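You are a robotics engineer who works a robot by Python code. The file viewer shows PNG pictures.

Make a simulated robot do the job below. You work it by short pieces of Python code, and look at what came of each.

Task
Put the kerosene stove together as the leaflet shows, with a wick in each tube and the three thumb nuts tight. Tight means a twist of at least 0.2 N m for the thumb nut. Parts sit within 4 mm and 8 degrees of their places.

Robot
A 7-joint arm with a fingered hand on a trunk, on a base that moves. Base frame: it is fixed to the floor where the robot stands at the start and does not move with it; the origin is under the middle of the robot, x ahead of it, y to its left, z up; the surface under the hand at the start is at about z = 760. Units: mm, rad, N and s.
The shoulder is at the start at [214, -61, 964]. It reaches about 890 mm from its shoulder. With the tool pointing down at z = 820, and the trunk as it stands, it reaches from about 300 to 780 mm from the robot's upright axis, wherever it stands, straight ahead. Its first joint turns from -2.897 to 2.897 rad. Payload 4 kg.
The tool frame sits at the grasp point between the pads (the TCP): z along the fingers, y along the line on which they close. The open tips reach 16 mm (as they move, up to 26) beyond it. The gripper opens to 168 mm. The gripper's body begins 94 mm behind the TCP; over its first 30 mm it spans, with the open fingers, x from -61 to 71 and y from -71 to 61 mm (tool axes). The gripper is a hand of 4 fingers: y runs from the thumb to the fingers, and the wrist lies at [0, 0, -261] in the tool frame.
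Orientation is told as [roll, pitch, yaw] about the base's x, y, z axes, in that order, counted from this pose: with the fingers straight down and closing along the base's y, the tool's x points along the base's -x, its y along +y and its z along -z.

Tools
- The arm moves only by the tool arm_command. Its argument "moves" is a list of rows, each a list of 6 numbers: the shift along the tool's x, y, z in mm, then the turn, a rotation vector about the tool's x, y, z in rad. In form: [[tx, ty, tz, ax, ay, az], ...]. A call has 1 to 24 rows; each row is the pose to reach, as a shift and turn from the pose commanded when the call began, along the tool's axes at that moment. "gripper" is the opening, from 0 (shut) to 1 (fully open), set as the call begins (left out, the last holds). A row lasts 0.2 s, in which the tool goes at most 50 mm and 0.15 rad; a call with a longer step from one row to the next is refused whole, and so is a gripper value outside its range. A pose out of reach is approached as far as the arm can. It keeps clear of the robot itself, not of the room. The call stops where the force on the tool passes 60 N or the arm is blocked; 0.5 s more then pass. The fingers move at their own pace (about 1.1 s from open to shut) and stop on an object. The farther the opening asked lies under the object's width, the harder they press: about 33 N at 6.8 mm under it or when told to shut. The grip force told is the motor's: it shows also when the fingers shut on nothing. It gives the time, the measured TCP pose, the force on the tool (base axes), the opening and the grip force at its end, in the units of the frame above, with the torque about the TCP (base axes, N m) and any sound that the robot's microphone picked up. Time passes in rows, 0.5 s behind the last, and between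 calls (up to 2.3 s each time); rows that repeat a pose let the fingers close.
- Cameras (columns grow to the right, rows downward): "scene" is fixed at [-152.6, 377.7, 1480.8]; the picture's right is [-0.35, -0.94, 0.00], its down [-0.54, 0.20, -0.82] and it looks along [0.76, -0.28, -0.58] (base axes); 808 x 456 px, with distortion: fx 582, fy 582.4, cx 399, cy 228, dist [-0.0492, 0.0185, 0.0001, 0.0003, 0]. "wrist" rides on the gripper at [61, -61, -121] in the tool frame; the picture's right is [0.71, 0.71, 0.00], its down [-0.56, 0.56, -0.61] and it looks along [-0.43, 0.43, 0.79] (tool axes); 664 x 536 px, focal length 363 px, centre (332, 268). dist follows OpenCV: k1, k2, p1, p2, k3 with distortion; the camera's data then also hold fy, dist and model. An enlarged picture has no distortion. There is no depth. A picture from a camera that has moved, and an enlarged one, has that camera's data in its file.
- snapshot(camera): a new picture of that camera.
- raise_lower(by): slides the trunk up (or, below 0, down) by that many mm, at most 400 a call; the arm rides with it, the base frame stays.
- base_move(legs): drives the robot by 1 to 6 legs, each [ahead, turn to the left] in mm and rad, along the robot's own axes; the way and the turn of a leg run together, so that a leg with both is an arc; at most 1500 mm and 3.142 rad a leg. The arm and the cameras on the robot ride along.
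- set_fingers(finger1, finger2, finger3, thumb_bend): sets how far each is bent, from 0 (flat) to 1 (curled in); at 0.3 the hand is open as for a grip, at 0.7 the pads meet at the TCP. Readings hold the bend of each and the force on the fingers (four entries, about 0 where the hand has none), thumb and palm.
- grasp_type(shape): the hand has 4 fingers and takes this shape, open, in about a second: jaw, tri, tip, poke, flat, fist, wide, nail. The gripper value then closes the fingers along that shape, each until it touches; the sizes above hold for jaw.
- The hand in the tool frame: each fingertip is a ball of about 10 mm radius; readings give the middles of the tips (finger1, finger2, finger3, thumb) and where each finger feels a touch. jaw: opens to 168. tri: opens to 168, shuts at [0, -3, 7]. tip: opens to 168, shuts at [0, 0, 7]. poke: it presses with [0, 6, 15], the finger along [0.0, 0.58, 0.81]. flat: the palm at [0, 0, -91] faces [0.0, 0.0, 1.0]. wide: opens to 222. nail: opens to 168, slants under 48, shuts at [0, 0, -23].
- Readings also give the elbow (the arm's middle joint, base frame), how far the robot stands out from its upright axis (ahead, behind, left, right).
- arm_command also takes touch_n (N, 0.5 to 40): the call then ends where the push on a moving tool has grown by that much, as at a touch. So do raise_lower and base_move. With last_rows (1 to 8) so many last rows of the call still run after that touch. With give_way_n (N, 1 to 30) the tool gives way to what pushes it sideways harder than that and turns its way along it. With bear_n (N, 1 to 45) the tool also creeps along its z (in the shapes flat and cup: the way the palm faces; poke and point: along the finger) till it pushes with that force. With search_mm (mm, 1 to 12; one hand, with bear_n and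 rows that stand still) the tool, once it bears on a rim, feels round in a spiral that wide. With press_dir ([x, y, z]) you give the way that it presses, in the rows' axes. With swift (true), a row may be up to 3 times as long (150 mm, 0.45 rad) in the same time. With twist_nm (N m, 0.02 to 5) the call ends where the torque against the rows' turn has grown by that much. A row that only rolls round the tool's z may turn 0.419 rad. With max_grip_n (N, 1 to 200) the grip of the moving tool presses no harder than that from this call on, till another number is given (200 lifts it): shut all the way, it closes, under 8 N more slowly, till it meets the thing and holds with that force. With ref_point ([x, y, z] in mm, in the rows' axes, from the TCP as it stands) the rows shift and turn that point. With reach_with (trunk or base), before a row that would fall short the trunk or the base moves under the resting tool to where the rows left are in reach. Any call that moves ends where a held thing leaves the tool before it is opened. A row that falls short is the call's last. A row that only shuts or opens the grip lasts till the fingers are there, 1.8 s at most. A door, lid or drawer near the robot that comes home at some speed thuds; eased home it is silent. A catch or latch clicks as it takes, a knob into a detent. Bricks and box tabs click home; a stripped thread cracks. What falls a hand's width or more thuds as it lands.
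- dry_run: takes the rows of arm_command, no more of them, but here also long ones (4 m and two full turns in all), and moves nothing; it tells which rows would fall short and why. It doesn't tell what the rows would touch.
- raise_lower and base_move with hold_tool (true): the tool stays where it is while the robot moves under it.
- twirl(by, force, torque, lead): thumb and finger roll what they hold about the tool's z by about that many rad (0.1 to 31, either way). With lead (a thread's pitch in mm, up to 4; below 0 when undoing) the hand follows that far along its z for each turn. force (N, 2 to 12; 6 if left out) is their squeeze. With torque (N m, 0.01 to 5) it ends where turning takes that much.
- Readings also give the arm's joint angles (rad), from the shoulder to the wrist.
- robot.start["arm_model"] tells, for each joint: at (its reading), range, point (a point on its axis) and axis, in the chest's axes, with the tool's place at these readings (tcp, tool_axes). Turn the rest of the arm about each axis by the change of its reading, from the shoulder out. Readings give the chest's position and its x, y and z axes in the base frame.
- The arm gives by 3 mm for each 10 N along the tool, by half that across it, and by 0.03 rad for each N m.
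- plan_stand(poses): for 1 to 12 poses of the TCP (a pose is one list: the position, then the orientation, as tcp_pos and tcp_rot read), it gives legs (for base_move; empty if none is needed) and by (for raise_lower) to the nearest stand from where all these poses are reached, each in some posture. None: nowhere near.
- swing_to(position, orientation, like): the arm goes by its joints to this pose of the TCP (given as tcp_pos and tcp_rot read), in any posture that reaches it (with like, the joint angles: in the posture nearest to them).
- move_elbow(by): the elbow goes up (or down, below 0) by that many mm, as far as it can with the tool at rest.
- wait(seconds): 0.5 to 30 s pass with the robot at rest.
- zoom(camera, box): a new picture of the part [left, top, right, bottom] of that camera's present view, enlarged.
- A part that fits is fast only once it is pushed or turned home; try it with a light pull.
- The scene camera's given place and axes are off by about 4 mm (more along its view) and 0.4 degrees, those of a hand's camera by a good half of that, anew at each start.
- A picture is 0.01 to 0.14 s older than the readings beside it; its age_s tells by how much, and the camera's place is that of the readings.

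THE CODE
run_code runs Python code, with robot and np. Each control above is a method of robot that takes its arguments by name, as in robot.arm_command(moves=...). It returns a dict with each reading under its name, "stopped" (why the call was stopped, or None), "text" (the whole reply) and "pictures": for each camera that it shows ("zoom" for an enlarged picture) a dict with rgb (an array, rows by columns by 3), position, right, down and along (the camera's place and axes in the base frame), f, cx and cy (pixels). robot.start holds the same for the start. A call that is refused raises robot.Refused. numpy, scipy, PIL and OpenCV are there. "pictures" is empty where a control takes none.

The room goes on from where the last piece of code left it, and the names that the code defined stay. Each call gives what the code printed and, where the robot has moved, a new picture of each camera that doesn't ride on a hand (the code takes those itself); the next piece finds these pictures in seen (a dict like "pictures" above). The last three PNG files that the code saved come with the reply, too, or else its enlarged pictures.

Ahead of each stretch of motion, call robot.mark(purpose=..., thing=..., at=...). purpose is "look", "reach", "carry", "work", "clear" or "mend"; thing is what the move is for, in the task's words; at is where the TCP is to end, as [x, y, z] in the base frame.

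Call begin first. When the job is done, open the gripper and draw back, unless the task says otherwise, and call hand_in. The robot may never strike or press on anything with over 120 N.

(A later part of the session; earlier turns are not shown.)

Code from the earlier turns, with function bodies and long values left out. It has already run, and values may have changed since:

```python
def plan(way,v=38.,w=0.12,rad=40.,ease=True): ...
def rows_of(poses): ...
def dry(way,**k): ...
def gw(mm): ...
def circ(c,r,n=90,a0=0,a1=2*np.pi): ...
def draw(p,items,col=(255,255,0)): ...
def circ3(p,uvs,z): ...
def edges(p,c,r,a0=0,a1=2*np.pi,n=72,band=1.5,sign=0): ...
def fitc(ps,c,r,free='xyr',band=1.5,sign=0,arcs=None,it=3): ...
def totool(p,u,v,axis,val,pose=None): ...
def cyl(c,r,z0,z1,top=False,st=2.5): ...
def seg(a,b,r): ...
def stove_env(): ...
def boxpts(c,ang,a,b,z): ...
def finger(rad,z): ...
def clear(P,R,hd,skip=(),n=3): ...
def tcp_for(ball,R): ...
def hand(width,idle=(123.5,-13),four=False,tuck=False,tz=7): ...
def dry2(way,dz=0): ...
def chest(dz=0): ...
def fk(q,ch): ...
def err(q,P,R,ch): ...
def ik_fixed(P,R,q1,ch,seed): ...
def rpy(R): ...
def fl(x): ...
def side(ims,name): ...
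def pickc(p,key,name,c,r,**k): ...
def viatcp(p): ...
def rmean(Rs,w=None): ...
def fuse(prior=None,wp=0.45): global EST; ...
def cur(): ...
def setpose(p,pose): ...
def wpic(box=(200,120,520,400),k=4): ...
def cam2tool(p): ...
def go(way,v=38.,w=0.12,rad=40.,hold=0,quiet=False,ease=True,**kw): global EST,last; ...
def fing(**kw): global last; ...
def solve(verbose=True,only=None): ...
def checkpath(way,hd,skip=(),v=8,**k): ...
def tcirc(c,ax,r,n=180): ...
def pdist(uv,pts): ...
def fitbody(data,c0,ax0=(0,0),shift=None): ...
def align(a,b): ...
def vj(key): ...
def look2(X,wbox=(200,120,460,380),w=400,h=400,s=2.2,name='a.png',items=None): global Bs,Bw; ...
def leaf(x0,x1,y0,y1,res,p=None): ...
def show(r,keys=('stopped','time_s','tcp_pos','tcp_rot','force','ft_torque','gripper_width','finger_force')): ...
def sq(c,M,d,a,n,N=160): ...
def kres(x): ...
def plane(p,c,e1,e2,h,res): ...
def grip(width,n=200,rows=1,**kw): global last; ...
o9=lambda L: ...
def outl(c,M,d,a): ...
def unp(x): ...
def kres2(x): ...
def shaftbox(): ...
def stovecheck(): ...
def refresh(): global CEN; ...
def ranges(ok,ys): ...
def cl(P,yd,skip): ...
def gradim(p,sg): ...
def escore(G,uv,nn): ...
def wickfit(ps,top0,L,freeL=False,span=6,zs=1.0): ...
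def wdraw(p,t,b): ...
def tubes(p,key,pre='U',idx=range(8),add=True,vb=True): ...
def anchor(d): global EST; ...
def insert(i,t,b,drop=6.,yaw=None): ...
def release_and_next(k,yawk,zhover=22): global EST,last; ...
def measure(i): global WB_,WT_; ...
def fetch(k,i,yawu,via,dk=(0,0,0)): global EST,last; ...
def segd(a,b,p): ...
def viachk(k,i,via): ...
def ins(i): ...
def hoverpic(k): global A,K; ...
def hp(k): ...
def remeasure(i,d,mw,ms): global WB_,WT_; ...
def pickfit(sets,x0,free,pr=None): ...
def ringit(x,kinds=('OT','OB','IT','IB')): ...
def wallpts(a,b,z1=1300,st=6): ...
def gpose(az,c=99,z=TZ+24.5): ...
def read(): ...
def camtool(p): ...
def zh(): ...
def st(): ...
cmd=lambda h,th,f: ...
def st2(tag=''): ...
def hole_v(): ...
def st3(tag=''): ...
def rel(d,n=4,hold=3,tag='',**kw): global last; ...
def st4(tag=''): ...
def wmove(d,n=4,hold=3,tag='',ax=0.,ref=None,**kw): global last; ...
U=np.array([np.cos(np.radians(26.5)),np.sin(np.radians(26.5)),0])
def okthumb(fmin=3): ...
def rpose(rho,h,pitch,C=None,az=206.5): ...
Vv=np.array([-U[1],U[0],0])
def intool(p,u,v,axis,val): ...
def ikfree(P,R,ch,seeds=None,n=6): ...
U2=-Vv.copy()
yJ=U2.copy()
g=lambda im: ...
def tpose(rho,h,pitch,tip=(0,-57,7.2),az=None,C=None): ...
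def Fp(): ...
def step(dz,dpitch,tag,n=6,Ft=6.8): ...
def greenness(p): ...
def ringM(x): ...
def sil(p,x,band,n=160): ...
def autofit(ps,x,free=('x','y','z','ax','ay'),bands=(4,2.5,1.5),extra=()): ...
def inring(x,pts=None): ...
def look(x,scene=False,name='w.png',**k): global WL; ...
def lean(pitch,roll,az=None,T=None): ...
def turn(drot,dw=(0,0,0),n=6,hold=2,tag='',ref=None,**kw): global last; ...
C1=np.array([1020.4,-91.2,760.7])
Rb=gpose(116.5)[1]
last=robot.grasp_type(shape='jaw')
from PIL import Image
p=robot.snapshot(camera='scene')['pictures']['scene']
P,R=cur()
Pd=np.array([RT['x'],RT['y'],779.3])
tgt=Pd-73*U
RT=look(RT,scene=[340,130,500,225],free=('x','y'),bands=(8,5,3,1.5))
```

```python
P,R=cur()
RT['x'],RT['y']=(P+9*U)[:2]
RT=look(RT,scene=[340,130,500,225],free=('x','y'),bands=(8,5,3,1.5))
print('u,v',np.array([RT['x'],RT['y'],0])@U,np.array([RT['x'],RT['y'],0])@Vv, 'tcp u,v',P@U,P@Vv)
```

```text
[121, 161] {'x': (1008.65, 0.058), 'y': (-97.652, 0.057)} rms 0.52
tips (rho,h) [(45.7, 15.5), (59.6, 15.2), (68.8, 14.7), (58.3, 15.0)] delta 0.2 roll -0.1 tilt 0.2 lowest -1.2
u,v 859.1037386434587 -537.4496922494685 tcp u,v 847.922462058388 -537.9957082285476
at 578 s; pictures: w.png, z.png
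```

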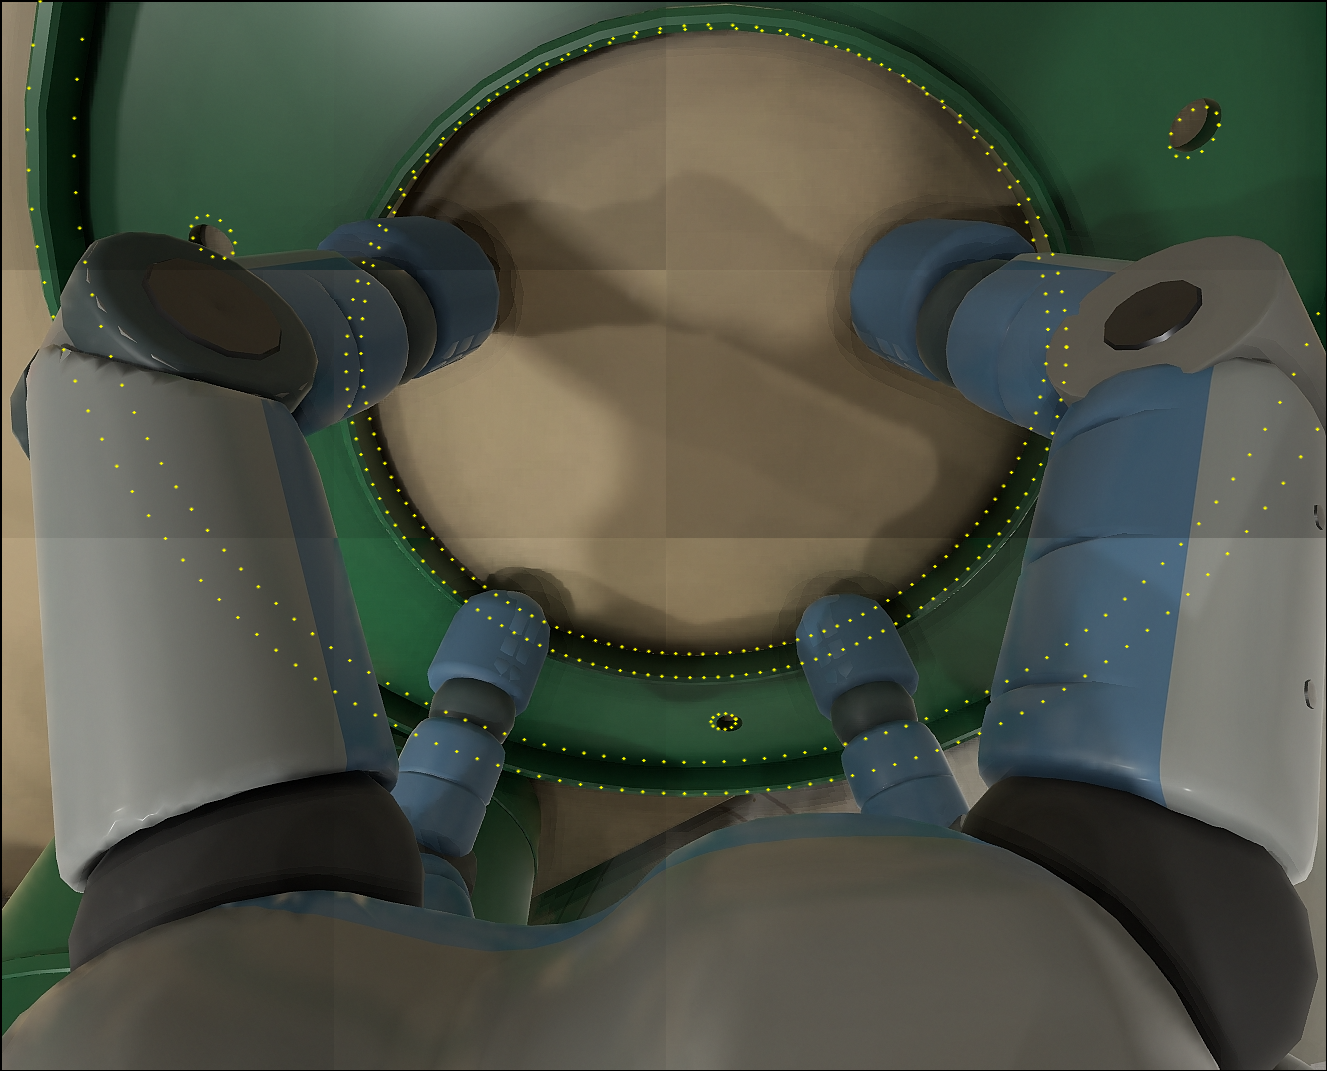

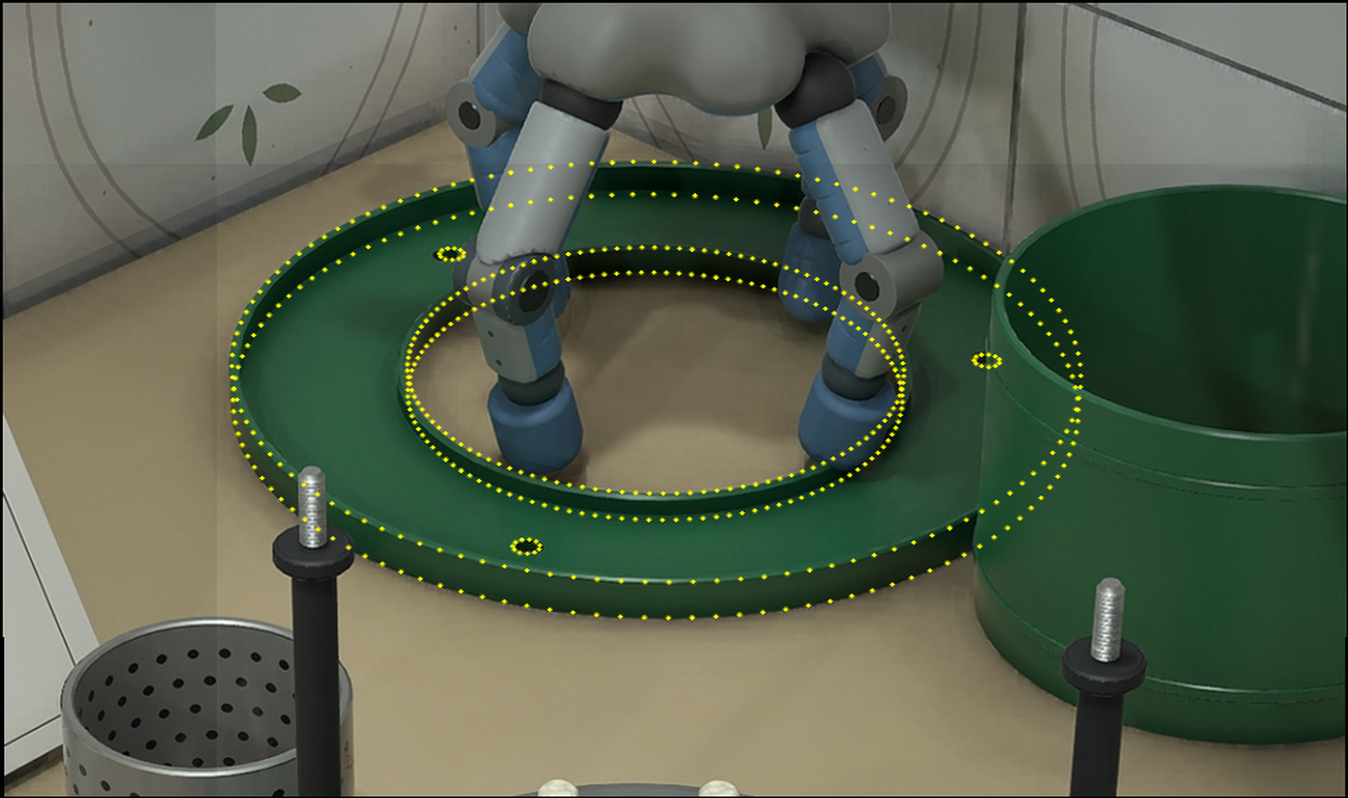

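```python
C=np.array([RT['x'],RT['y'],0.])
P1=C-4*U+np.array([0,0,781.]); P2=C-4*U+np.array([0,0,777.3])
go([(P1,Rb),(P2,Rb)],v=4,rad=2,touch_n=4); st4('low')
if not last['stopped']:
    tgt=P2-55*U
    go([(tgt,Rb)],v=4,touch_n=9,hold=1); st4('drag')
P,R=cur(); RT['x'],RT['y']=(P+9*U)[:2]
RT=look(RT,scene=[340,130,520,230],free=('x','y'),bands=(8,5,3,1.5))
print('u,v',np.array([RT['x'],RT['y'],0])@U,np.array([RT['x'],RT['y'],0])@Vv, 'tcp u,v',P@U,P@Vv)
```

```text
est [1005.3   -99.55  777.3 ] [0.002, 0.0, -2.676] stopped=stopped in row 4: the force on the tool changed by as much a | time_s=579.2 | force=[1.1, 0.5, 1.4] | ft_torque=[0.01, 0.04, -0.01] | gripper_width=98.5 | finger_force=0.0
low 579.2 stopped in row 4: the force on the tool changed by Fy 0.0 Fz 1.4 ff [0.3, 0.3, 1.1, 0.0, 0.2, 0.1] motor 0.0 w 98.5 bend [0.47, 0.47, 0.46, 0.47]
    tips [[56.9, -0.8, 6.5], [0.2, 58.0, 6.7], [-60.3, -0.8, 6.8], [-0.1, -57.7, 7.2]] touch [None, None, [-69.6, 0.0, 7.8], None]
    radial [  1.2 -57.7   0.9  58. ] height [10.6 10.5 10.3  9.8] tcp [1005.3  -99.5  777.3] [ 0.    0.   -2.68]
[97, 168] {'x': (1008.745, 0.063), 'y': (-97.355, 0.054)} rms 0.52
tips (rho,h) [(52.9, 10.9), (58.6, 10.7), (64.4, 10.7), (57.4, 10.3)] delta 0.0 roll -0.0 tilt 0.2 lowest -1.2
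u,v 859.3211861924256 -537.2261501896786 tcp u,v 855.2609813132069 -537.6545130118175
at 579 s; pictures: scene, w.png, z.png
```

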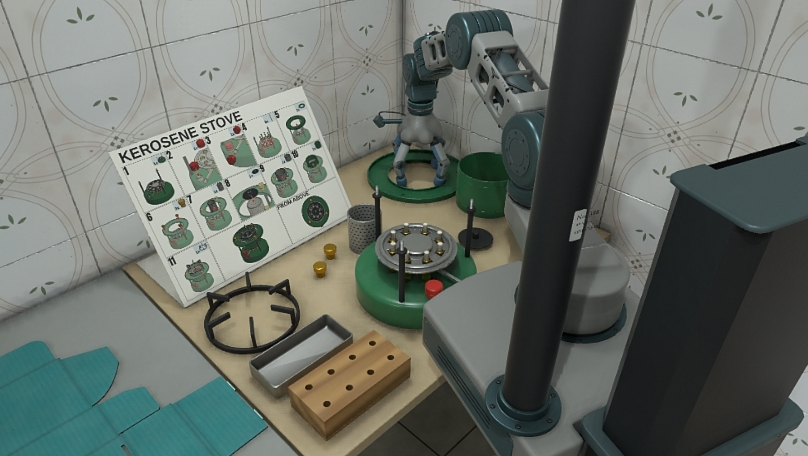

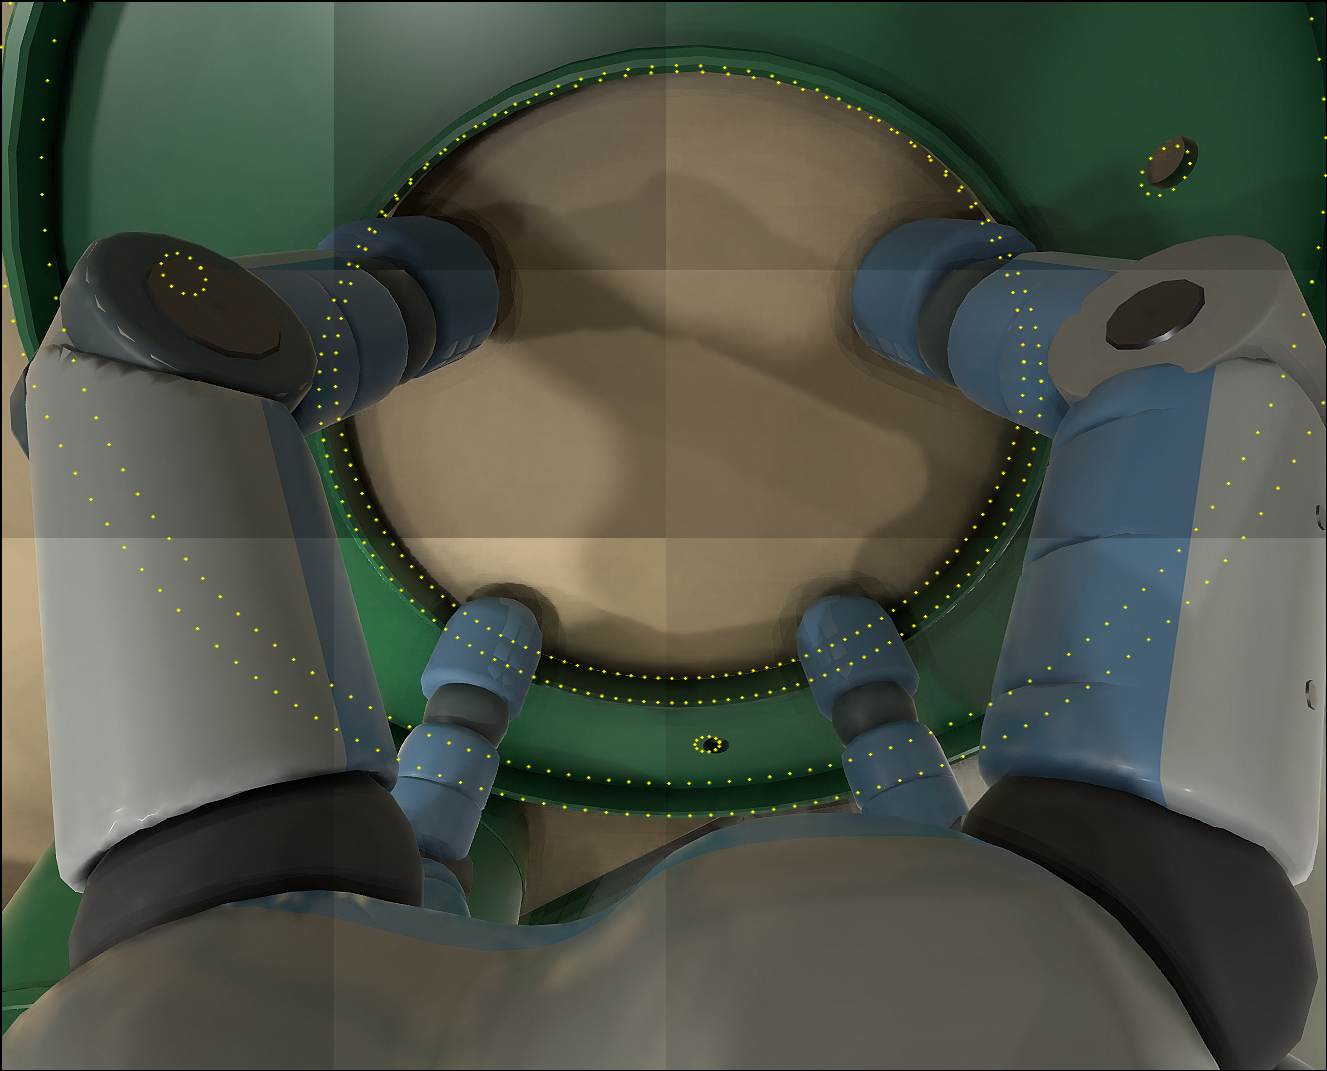

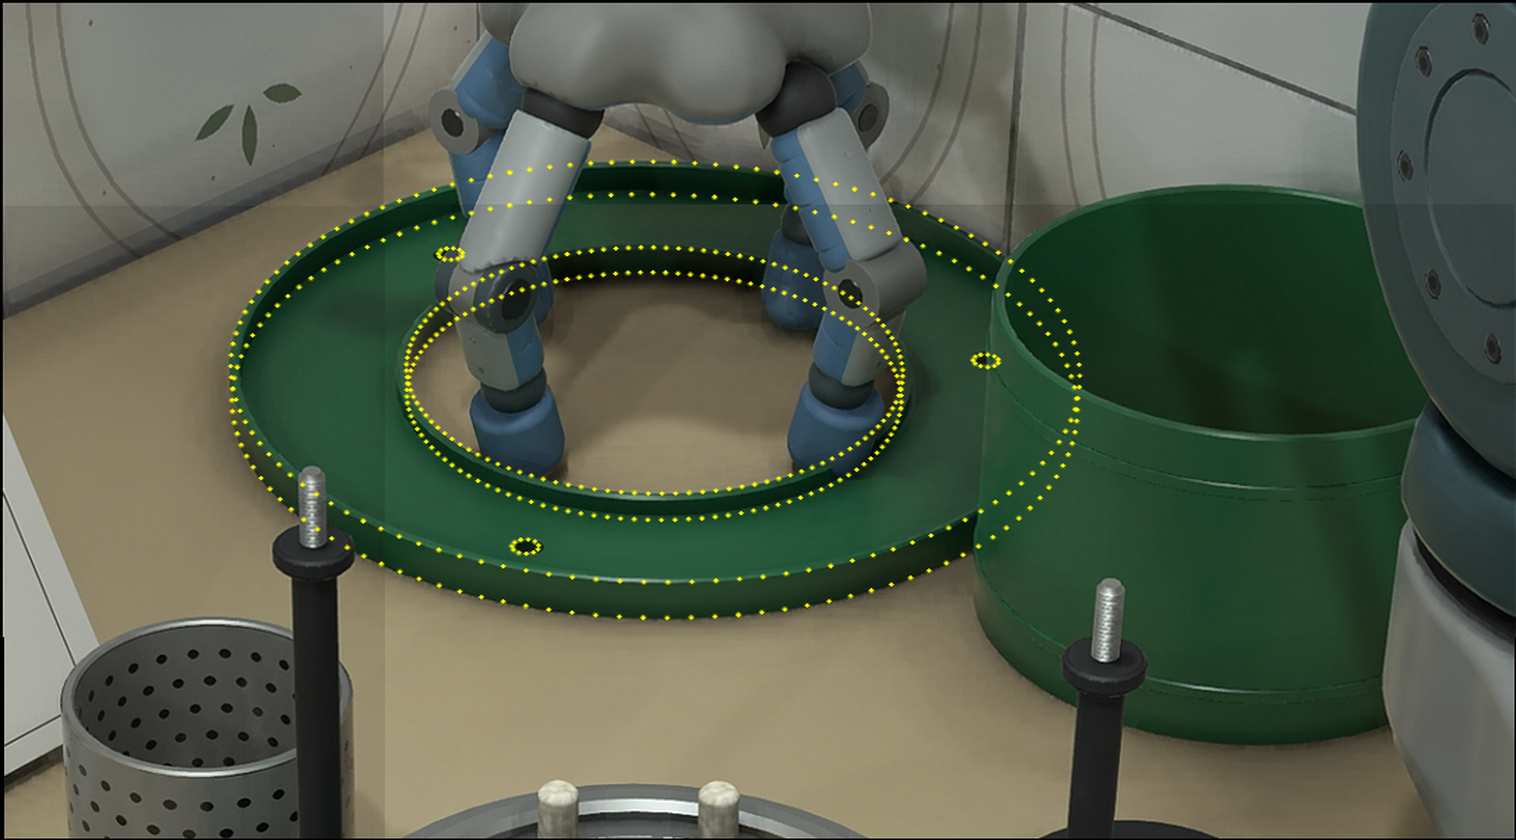

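```python
P,R=cur(); tgt=P-54*U; tgt[2]=777.3
robot.mark(purpose='work',thing='top ring',at=[float(x) for x in tgt])
go([(tgt,Rb)],v=3.5,touch_n=8,hold=1); st4('drag')
P,R=cur(); RT['x'],RT['y']=(P+7*U)[:2]
RT=look(RT,scene=[340,130,540,240],free=('x','y'),bands=(8,5,3,1.5))
print('u,v',np.array([RT['x'],RT['y'],0])@U,np.array([RT['x'],RT['y'],0])@Vv, 'tcp u,v',P@U,P@Vv)
```

```text
est [ 998.83 -102.61  777.23] [0.003, 0.0, -2.676] stopped=stopped in row 4: the force on the tool changed by as much a | time_s=580.6 | force=[0.4, 0.0, 0.3] | ft_torque=[0.04, -0.01, 0.04] | gripper_width=97.4 | finger_force=0.0
drag 580.6 stopped in row 4: the force on the tool changed by Fy 0.2 Fz 0.3 ff [0.0, 0.2, 0.7, 0.0, 0.3, 0.0] motor 0.0 w 97.4 bend [0.47, 0.47, 0.47, 0.47]
    tips [[56.9, -0.8, 6.5], [0.2, 58.0, 6.7], [-57.4, 0.1, 5.7], [-0.1, -57.7, 7.2]] touch [None, None, [-66.9, -0.1, 9.4], None]
    radial [  1.4 -57.6   0.1  58.1] height [10.5 10.5 11.3  9.7] tcp [ 998.8 -102.6  777.2] [ 0.    0.   -2.68]
[104, 161] {'x': (1004.589, 0.067), 'y': (-99.107, 0.064)} rms 0.59
tips (rho,h) [(50.2, 10.8), (59.0, 10.7), (64.1, 11.7), (57.5, 10.1)] delta -0.0 roll -0.0 tilt 0.2 lowest -1.2
u,v 854.8199761532252 -536.9397109278607 tcp u,v 848.1026534798098 -537.5061643917459
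at 581 s; pictures: scene, w.png, z.png
```

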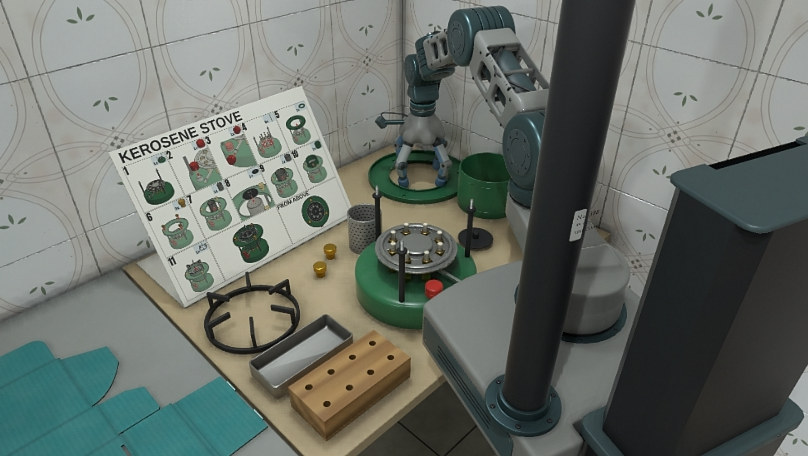

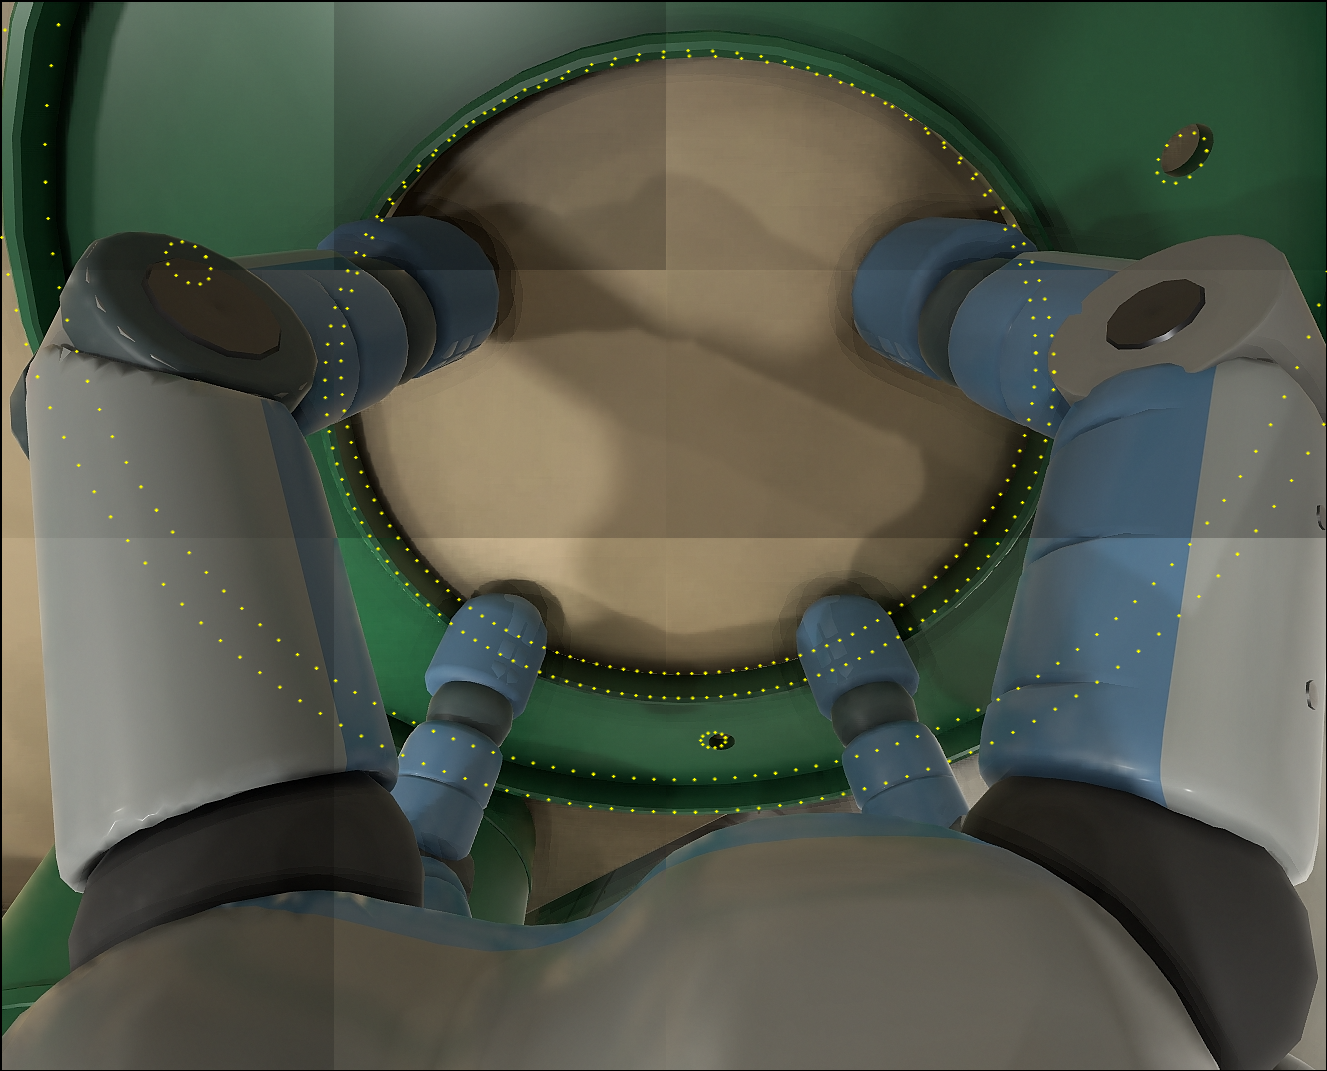

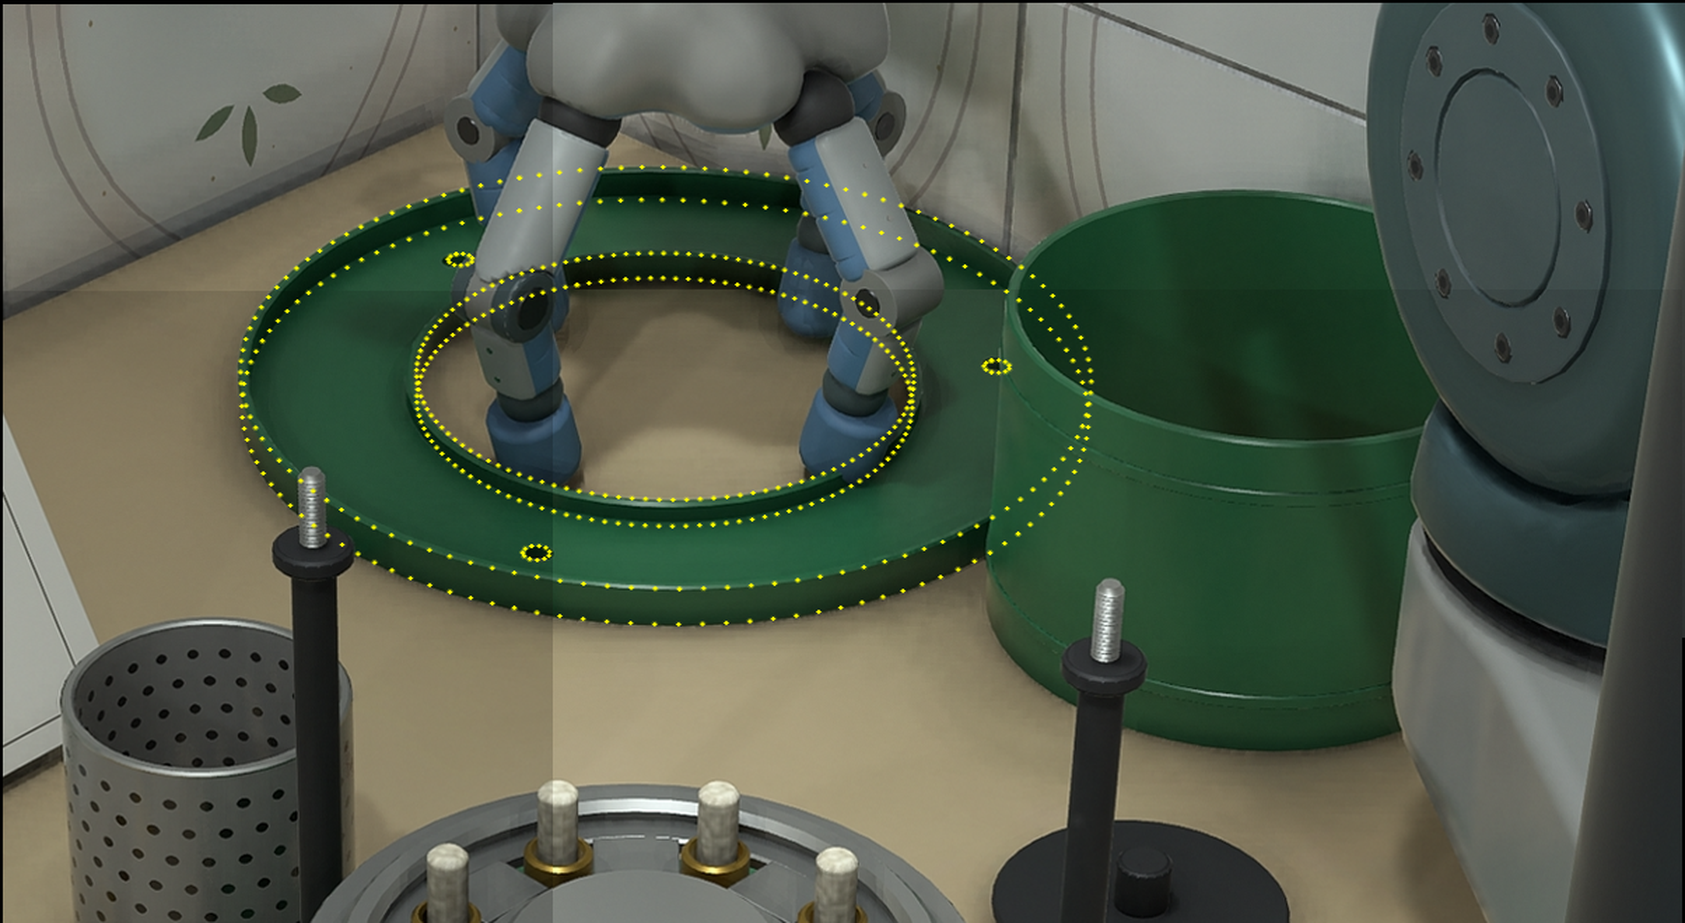

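```python
P,R=cur(); tgt=P-48*U; tgt[2]=777.6
go([(tgt,Rb)],v=2.1,touch_n=11.5,ease=False); st4('drag'); print(last['stopped'])
P,R=cur(); RT['x'],RT['y']=(P+7*U)[:2]
RT=look(RT,scene=[340,130,540,240],free=('x','y'),bands=(8,5,3,1.5))
print('u,v',np.array([RT['x'],RT['y'],0])@U,np.array([RT['x'],RT['y'],0])@Vv, 'tcp u,v',P@U,P@Vv)
```

```text
est [ 955.39 -123.22  777.48] [-0.0, -0.001, -2.682] stopped=None | time_s=585.6 | force=[1.5, 1.2, 2.0] | ft_torque=[-0.04, 0.05, -0.04] | gripper_width=96.9 | finger_force=0.0
drag 585.6 None Fy -0.4 Fz 2.0 ff [0.0, 0.0, 1.5, 0.0, 0.0, 0.0] motor 0.0 w 96.9 bend [0.47, 0.47, 0.48, 0.47]
    tips [[58.5, 0.0, 6.9], [0.2, 58.0, 6.7], [-55.4, 0.1, 6.6], [-0.1, -57.7, 7.2]] touch [None, None, [-63.9, 0.2, 8.8], None]
    radial [  1.2 -56.6   1.4  59.1] height [10.3 10.6 10.7 10.1] tcp [ 955.4 -123.2  777.5] [-0.   -0.   -2.68]
None
[98, 171] {'x': (963.543, 0.056), 'y': (-116.9, 0.053)} rms 0.48
tips (rho,h) [(48.4, 10.6), (60.9, 10.7), (65.5, 11.1), (56.6, 10.6)] delta 0.2 roll -0.1 tilt 0.2 lowest -1.2
u,v 810.1474986883935 -534.5483649227059 tcp u,v 800.032708981496 -536.5669399871135
at 586 s; pictures: scene, w.png, z.png
```

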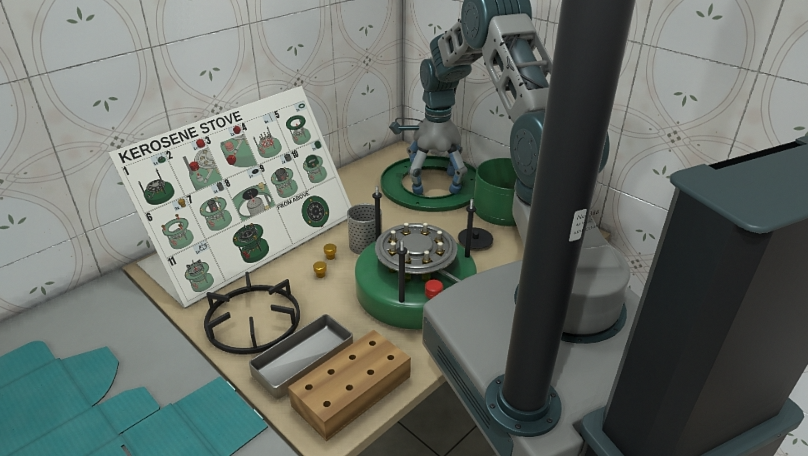

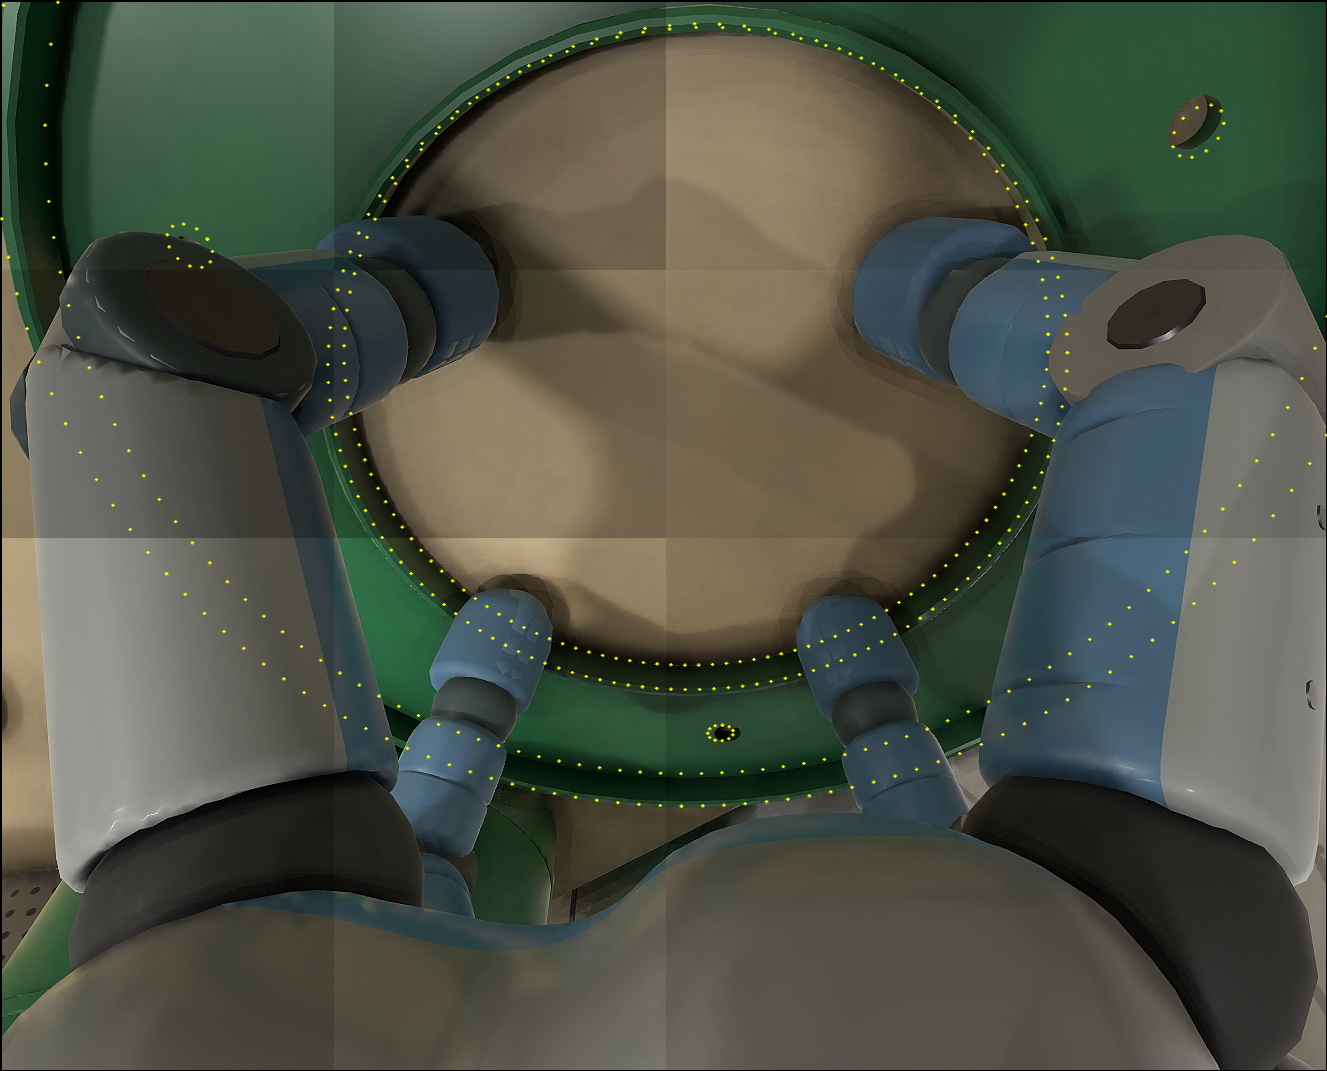

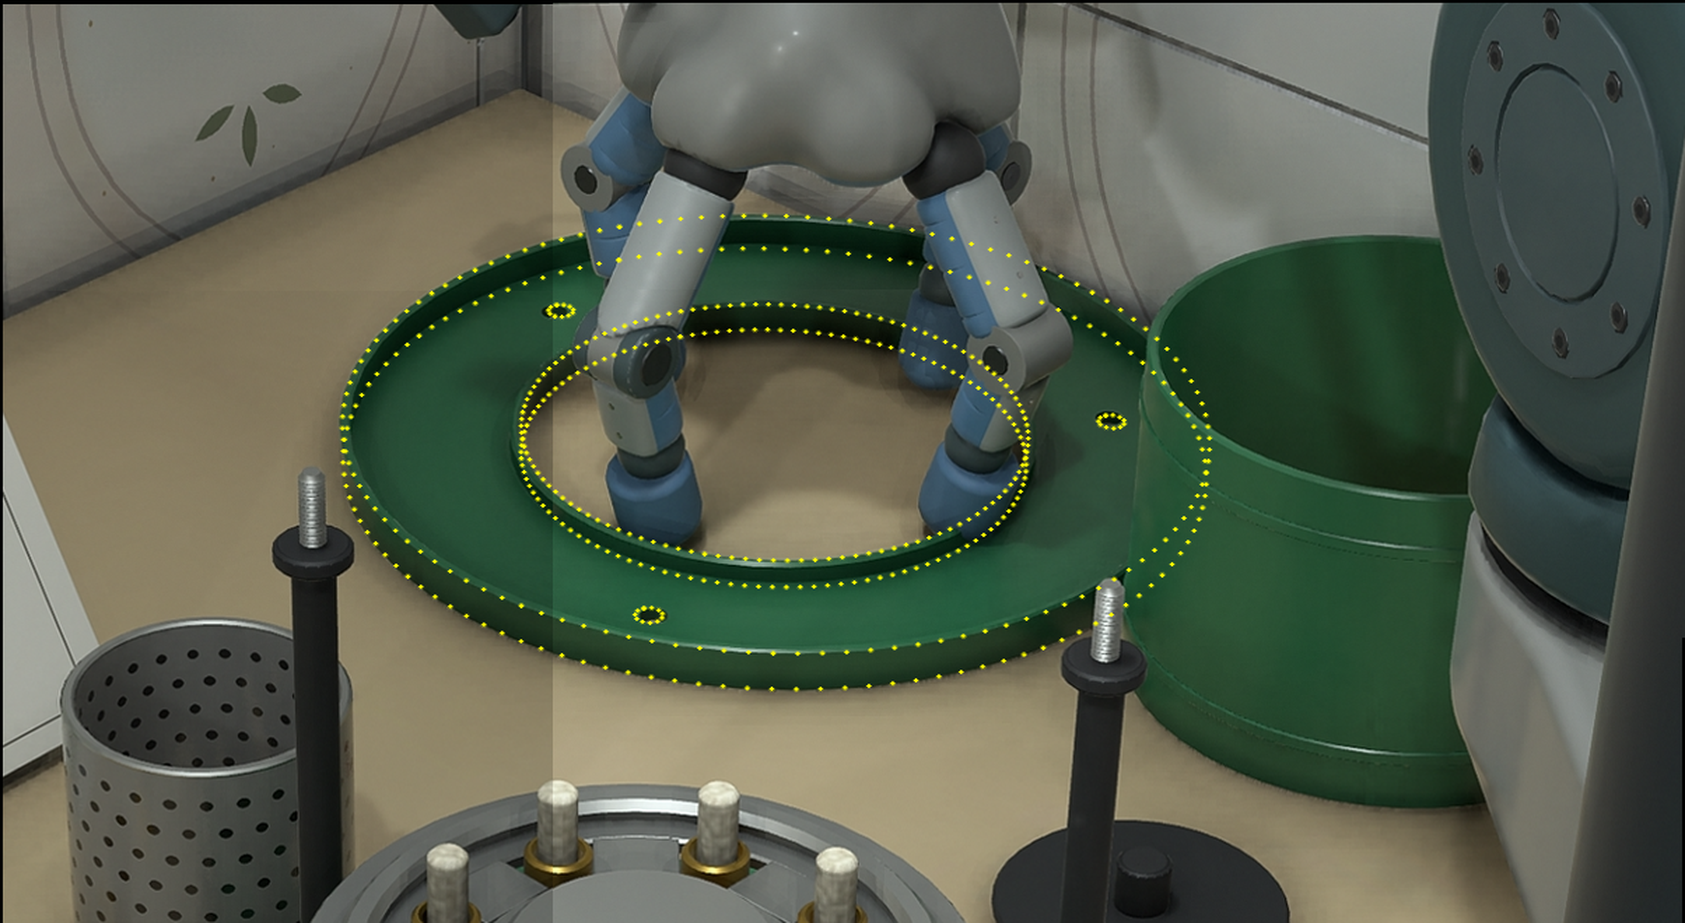

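```python
P,R=cur()
C=np.array([RT['x'],RT['y'],0.])
P1=C+9.5*U+2.5*U2; P1[2]=777.8
robot.mark(purpose='work',thing='top ring',at=[float(x) for x in P1])
go([(P1,Rb)],v=3.5,touch_n=7); st4('nudge')
P,R=cur()
P2=P-3*U; P2[2]=790
RC=np.array([RT['x'],RT['y'],760.7])+3*U
Pa,Ra=tpose(141,45,21,tip=(0,-50,7))
print(Pa)
Pm=P2.copy(); Pm[2]=812
Pa2=Pa.copy(); Pa2[2]=822
dry([(P2,Rb),(Pm,Rb),(Pa2,Ra)],v=20)
robot.mark(purpose='reach',thing='top ring',at=[float(x) for x in tpose(139,8.3,21,tip=(0,-50,7))[0]])
go([(P2,Rb),(Pm,Rb),(Pa2,Ra)],v=20,w=0.1,rad=10)
RT['x'],RT['y']=RC[:2]
RT=look(RT,scene=[340,130,540,240],free=('x','y'),bands=(6,4,2.5,1.5))
print('u,v',np.array([RT['x'],RT['y'],0])@U,np.array([RT['x'],RT['y'],0])@Vv)
```

```text
est [ 973.21 -115.44  778.07] [-0.001, 0.001, -2.684] stopped=None | time_s=587.3 | force=[-1.6, -0.1, -0.1] | ft_torque=[0.02, 0.02, -0.01] | gripper_width=97.1 | finger_force=0.1
nudge 587.3 None Fy -0.6 Fz -0.1 ff [1.3, 0.1, 0.0, 0.1, 0.0, 0.1] motor 0.1 w 97.1 bend [0.48, 0.47, 0.47, 0.47]
    tips [[55.8, -0.1, 6.9], [0.2, 58.0, 6.7], [-59.3, -0.1, 6.9], [-0.1, -57.7, 7.2]] touch [[64.3, 4.4, 9.1], None, None, None]
    radial [  0.2 -57.6   0.8  58.1] height [11.  11.1 10.9 10.7] tcp [ 973.2 -115.4  778.1] [-0.    0.   -2.68]
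[925.26 -33.39 793.82]
every row is in reach
est [925.31 -33.86 821.95] [-0.366, 0.002, -2.678] stopped=None | time_s=589.3 | force=[-0.1, 0.5, 0.3] | ft_torque=[-0.02, 0.04, 0.05] | gripper_width=97.8 | finger_force=0.0
[98, 205] {'x': (964.85, 0.049), 'y': (-115.9, 0.043)} rms 0.39
tips (rho,h) [(110.5, 56.7), (39.2, 35.2), (110.0, 55.9), (148.4, 75.6)] delta 21.1 roll 0.1 tilt 0.2 lowest -1.2
u,v 811.7632342920581 -534.23662341592
at 589 s; pictures: scene, w.png, z.png
```

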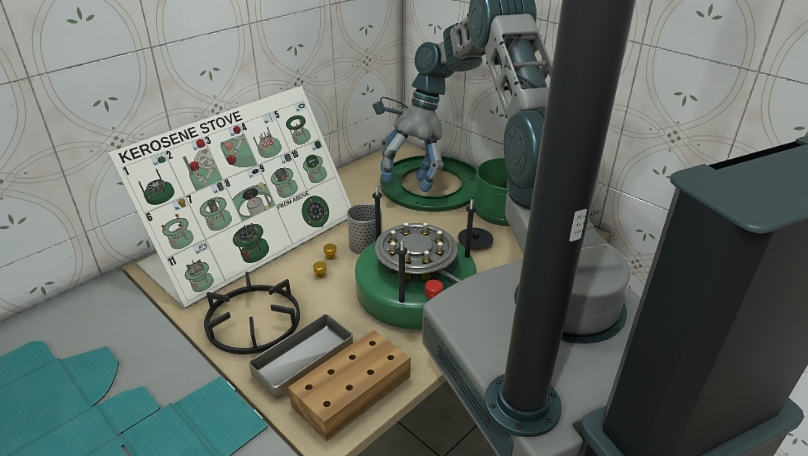

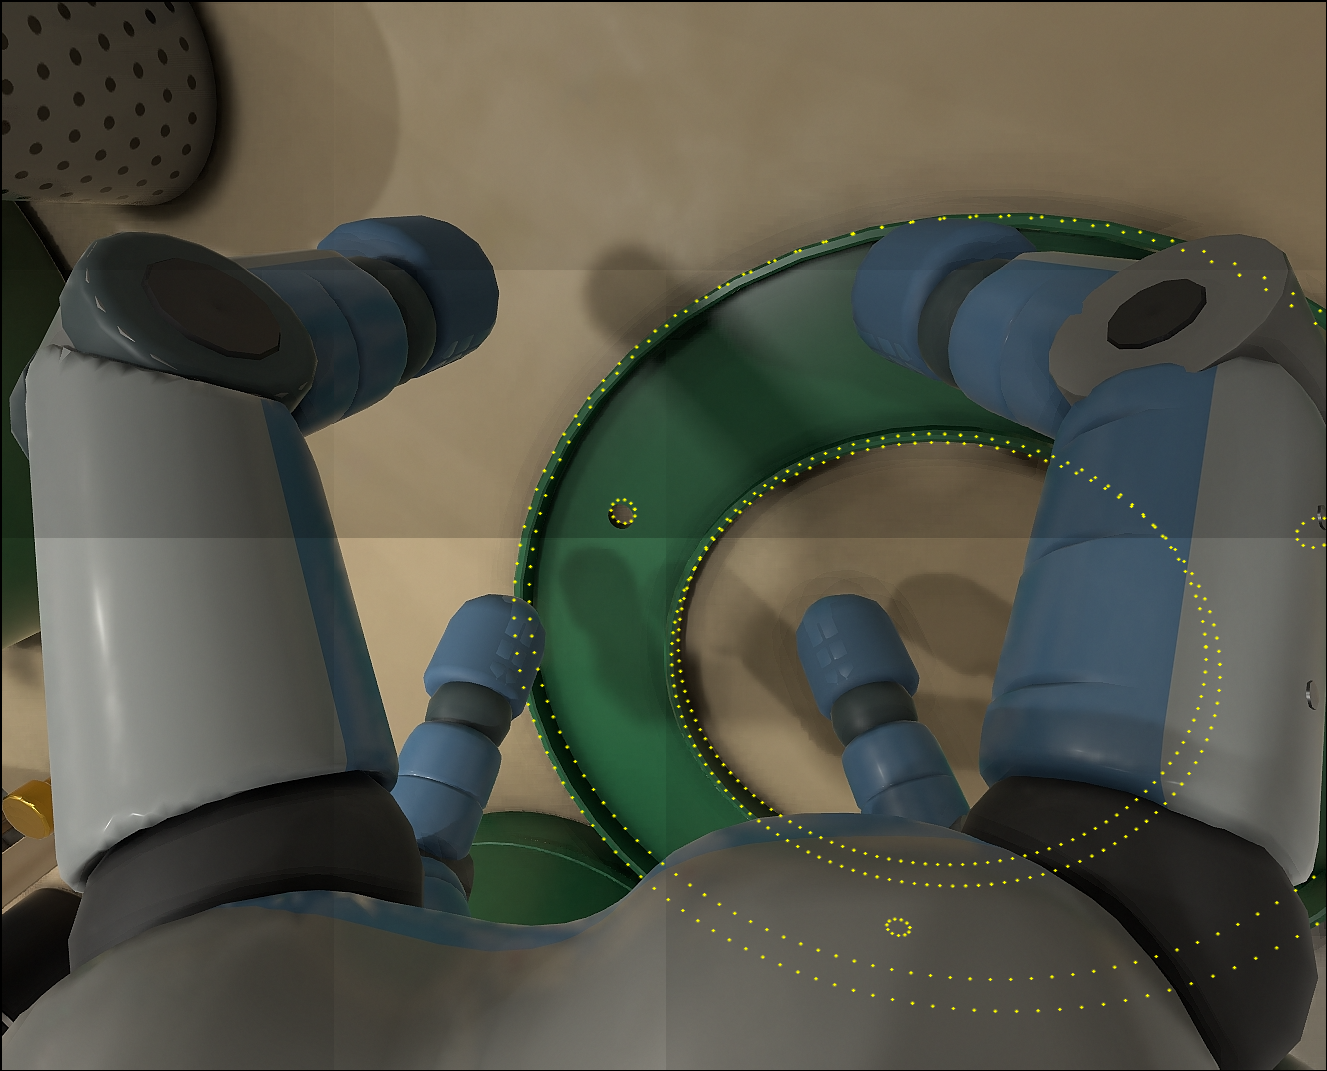

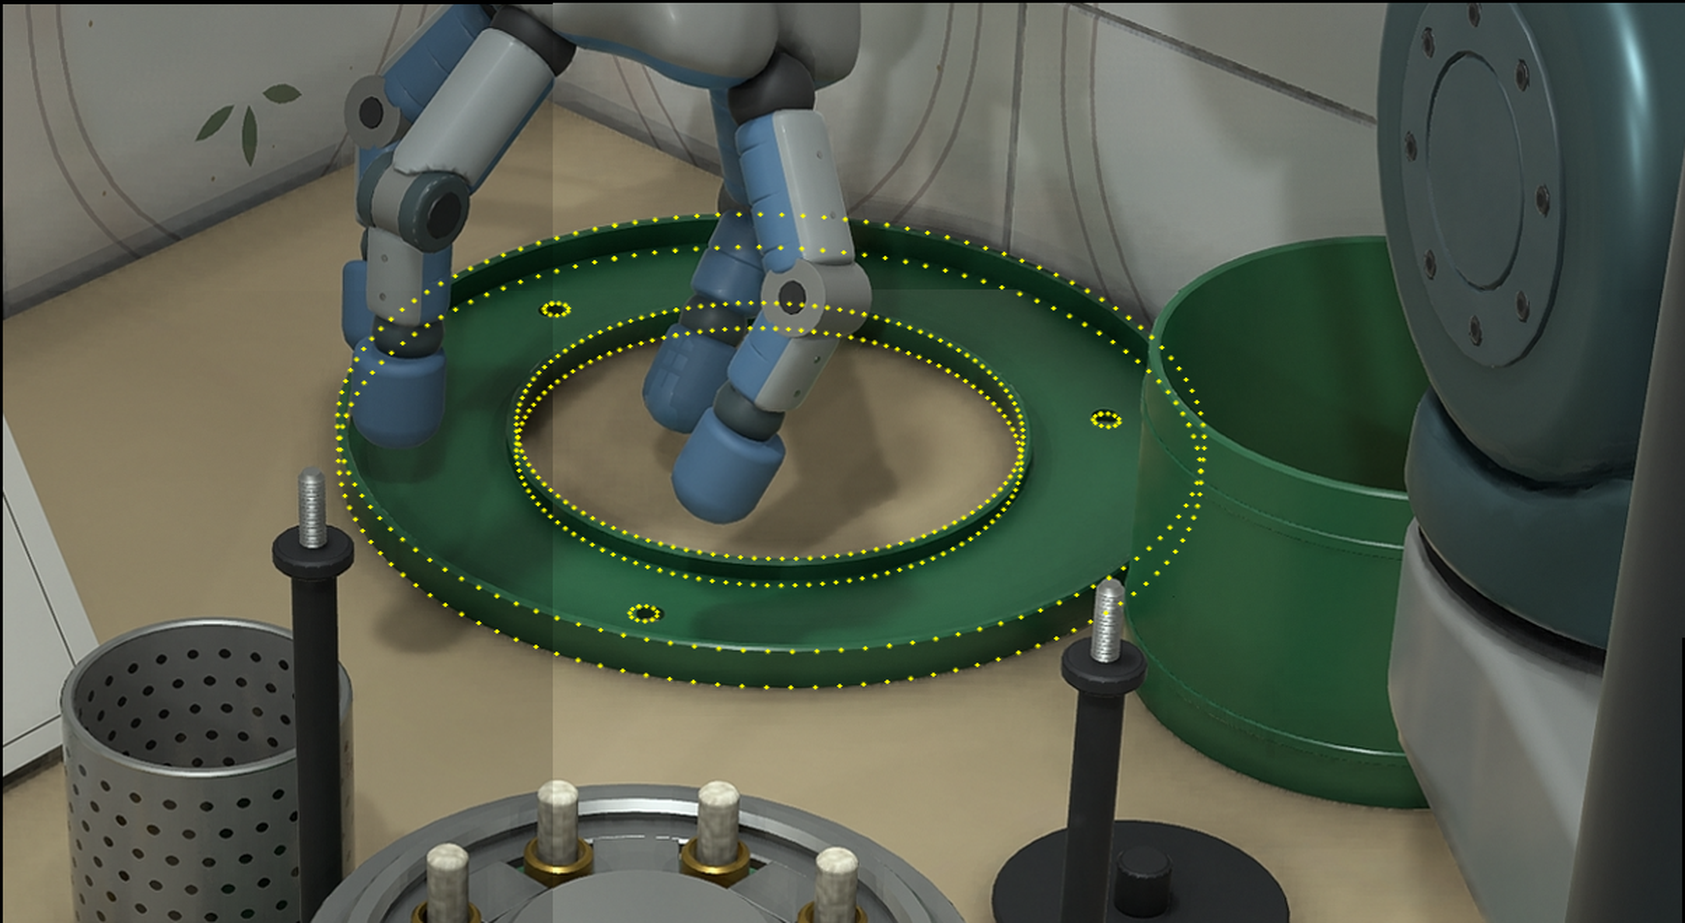

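```python
last=robot.grasp_type(shape='tip'); print(last['fingertips'],last['stopped'])
last=robot.set_fingers(finger1=0.0,finger2=0.87,finger3=0.0,thumb_bend=0.505); print(last['time_s'],last['fingertips'],last['bend'])
for i in range(6):
    if min(abs(last['fingertips'][0][0]),abs(last['fingertips'][2][0]))>=128.5: break
    last=robot.wait(seconds=1.0); print(last['time_s'],last['fingertips'],last['bend'])
fuse(None); RC=np.array([RT['x'],RT['y'],760.7]); st4('set')
```

```text
[[118.7, -0.1, -7.0], [-0.4, 92.1, 7.4], [-118.0, -0.4, -7.4], [-0.4, -93.3, 7.4]] None
591.6 [[128.4, 0.6, -15.9], [0.5, 28.8, 10.9], [-128.5, 0.4, -16.0], [0.4, -51.8, 7.8]] [0.0, 0.6, 0.0, 0.5]
592.6 [[128.4, 0.6, -15.9], [0.9, -12.5, -13.2], [-128.5, 0.4, -16.0], [0.4, -51.8, 7.8]] [0.0, 0.82, 0.0, 0.5]
593.6 [[128.4, 0.6, -15.9], [-0.7, -16.0, -24.6], [-128.5, 0.4, -16.0], [0.4, -51.8, 7.8]] [0.0, 0.87, 0.0, 0.5]
594.6 [[128.4, 0.6, -15.9], [-0.7, -16.0, -24.6], [-128.5, 0.4, -16.0], [0.4, -51.8, 7.8]] [0.0, 0.87, 0.0, 0.5]
595.6 [[128.4, 0.6, -15.9], [-0.7, -16.0, -24.6], [-128.5, 0.4, -16.0], [0.4, -51.8, 7.8]] [0.0, 0.87, 0.0, 0.5]
596.6 [[128.4, 0.6, -15.9], [-0.7, -16.0, -24.6], [-128.5, 0.4, -16.0], [0.4, -51.8, 7.8]] [0.0, 0.87, 0.0, 0.5]
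597.6 [[128.4, 0.6, -15.9], [-0.7, -16.0, -24.6], [-128.5, 0.4, -16.0], [0.4, -51.8, 7.8]] [0.0, 0.87, 0.0, 0.5]
set 597.6 None Fy -0.0 Fz -0.1 ff [0.0, 0.0, 0.1, 0.0, 0.0, 0.0] motor 0.0 w 124.7 bend [0.0, 0.87, 0.0, 0.5]
    tips [[128.4, 0.6, -15.9], [-0.7, -16.0, -24.6], [-128.5, 0.4, -16.0], [0.4, -51.8, 7.8]] touch None
    radial [ 84.7  96.6  84.  141.7] height [76.5 90.2 75.9 72.8] tcp [925.5 -34.3 821.7] [-0.37  0.   -2.68]
at 598 s; pictures: scene
```

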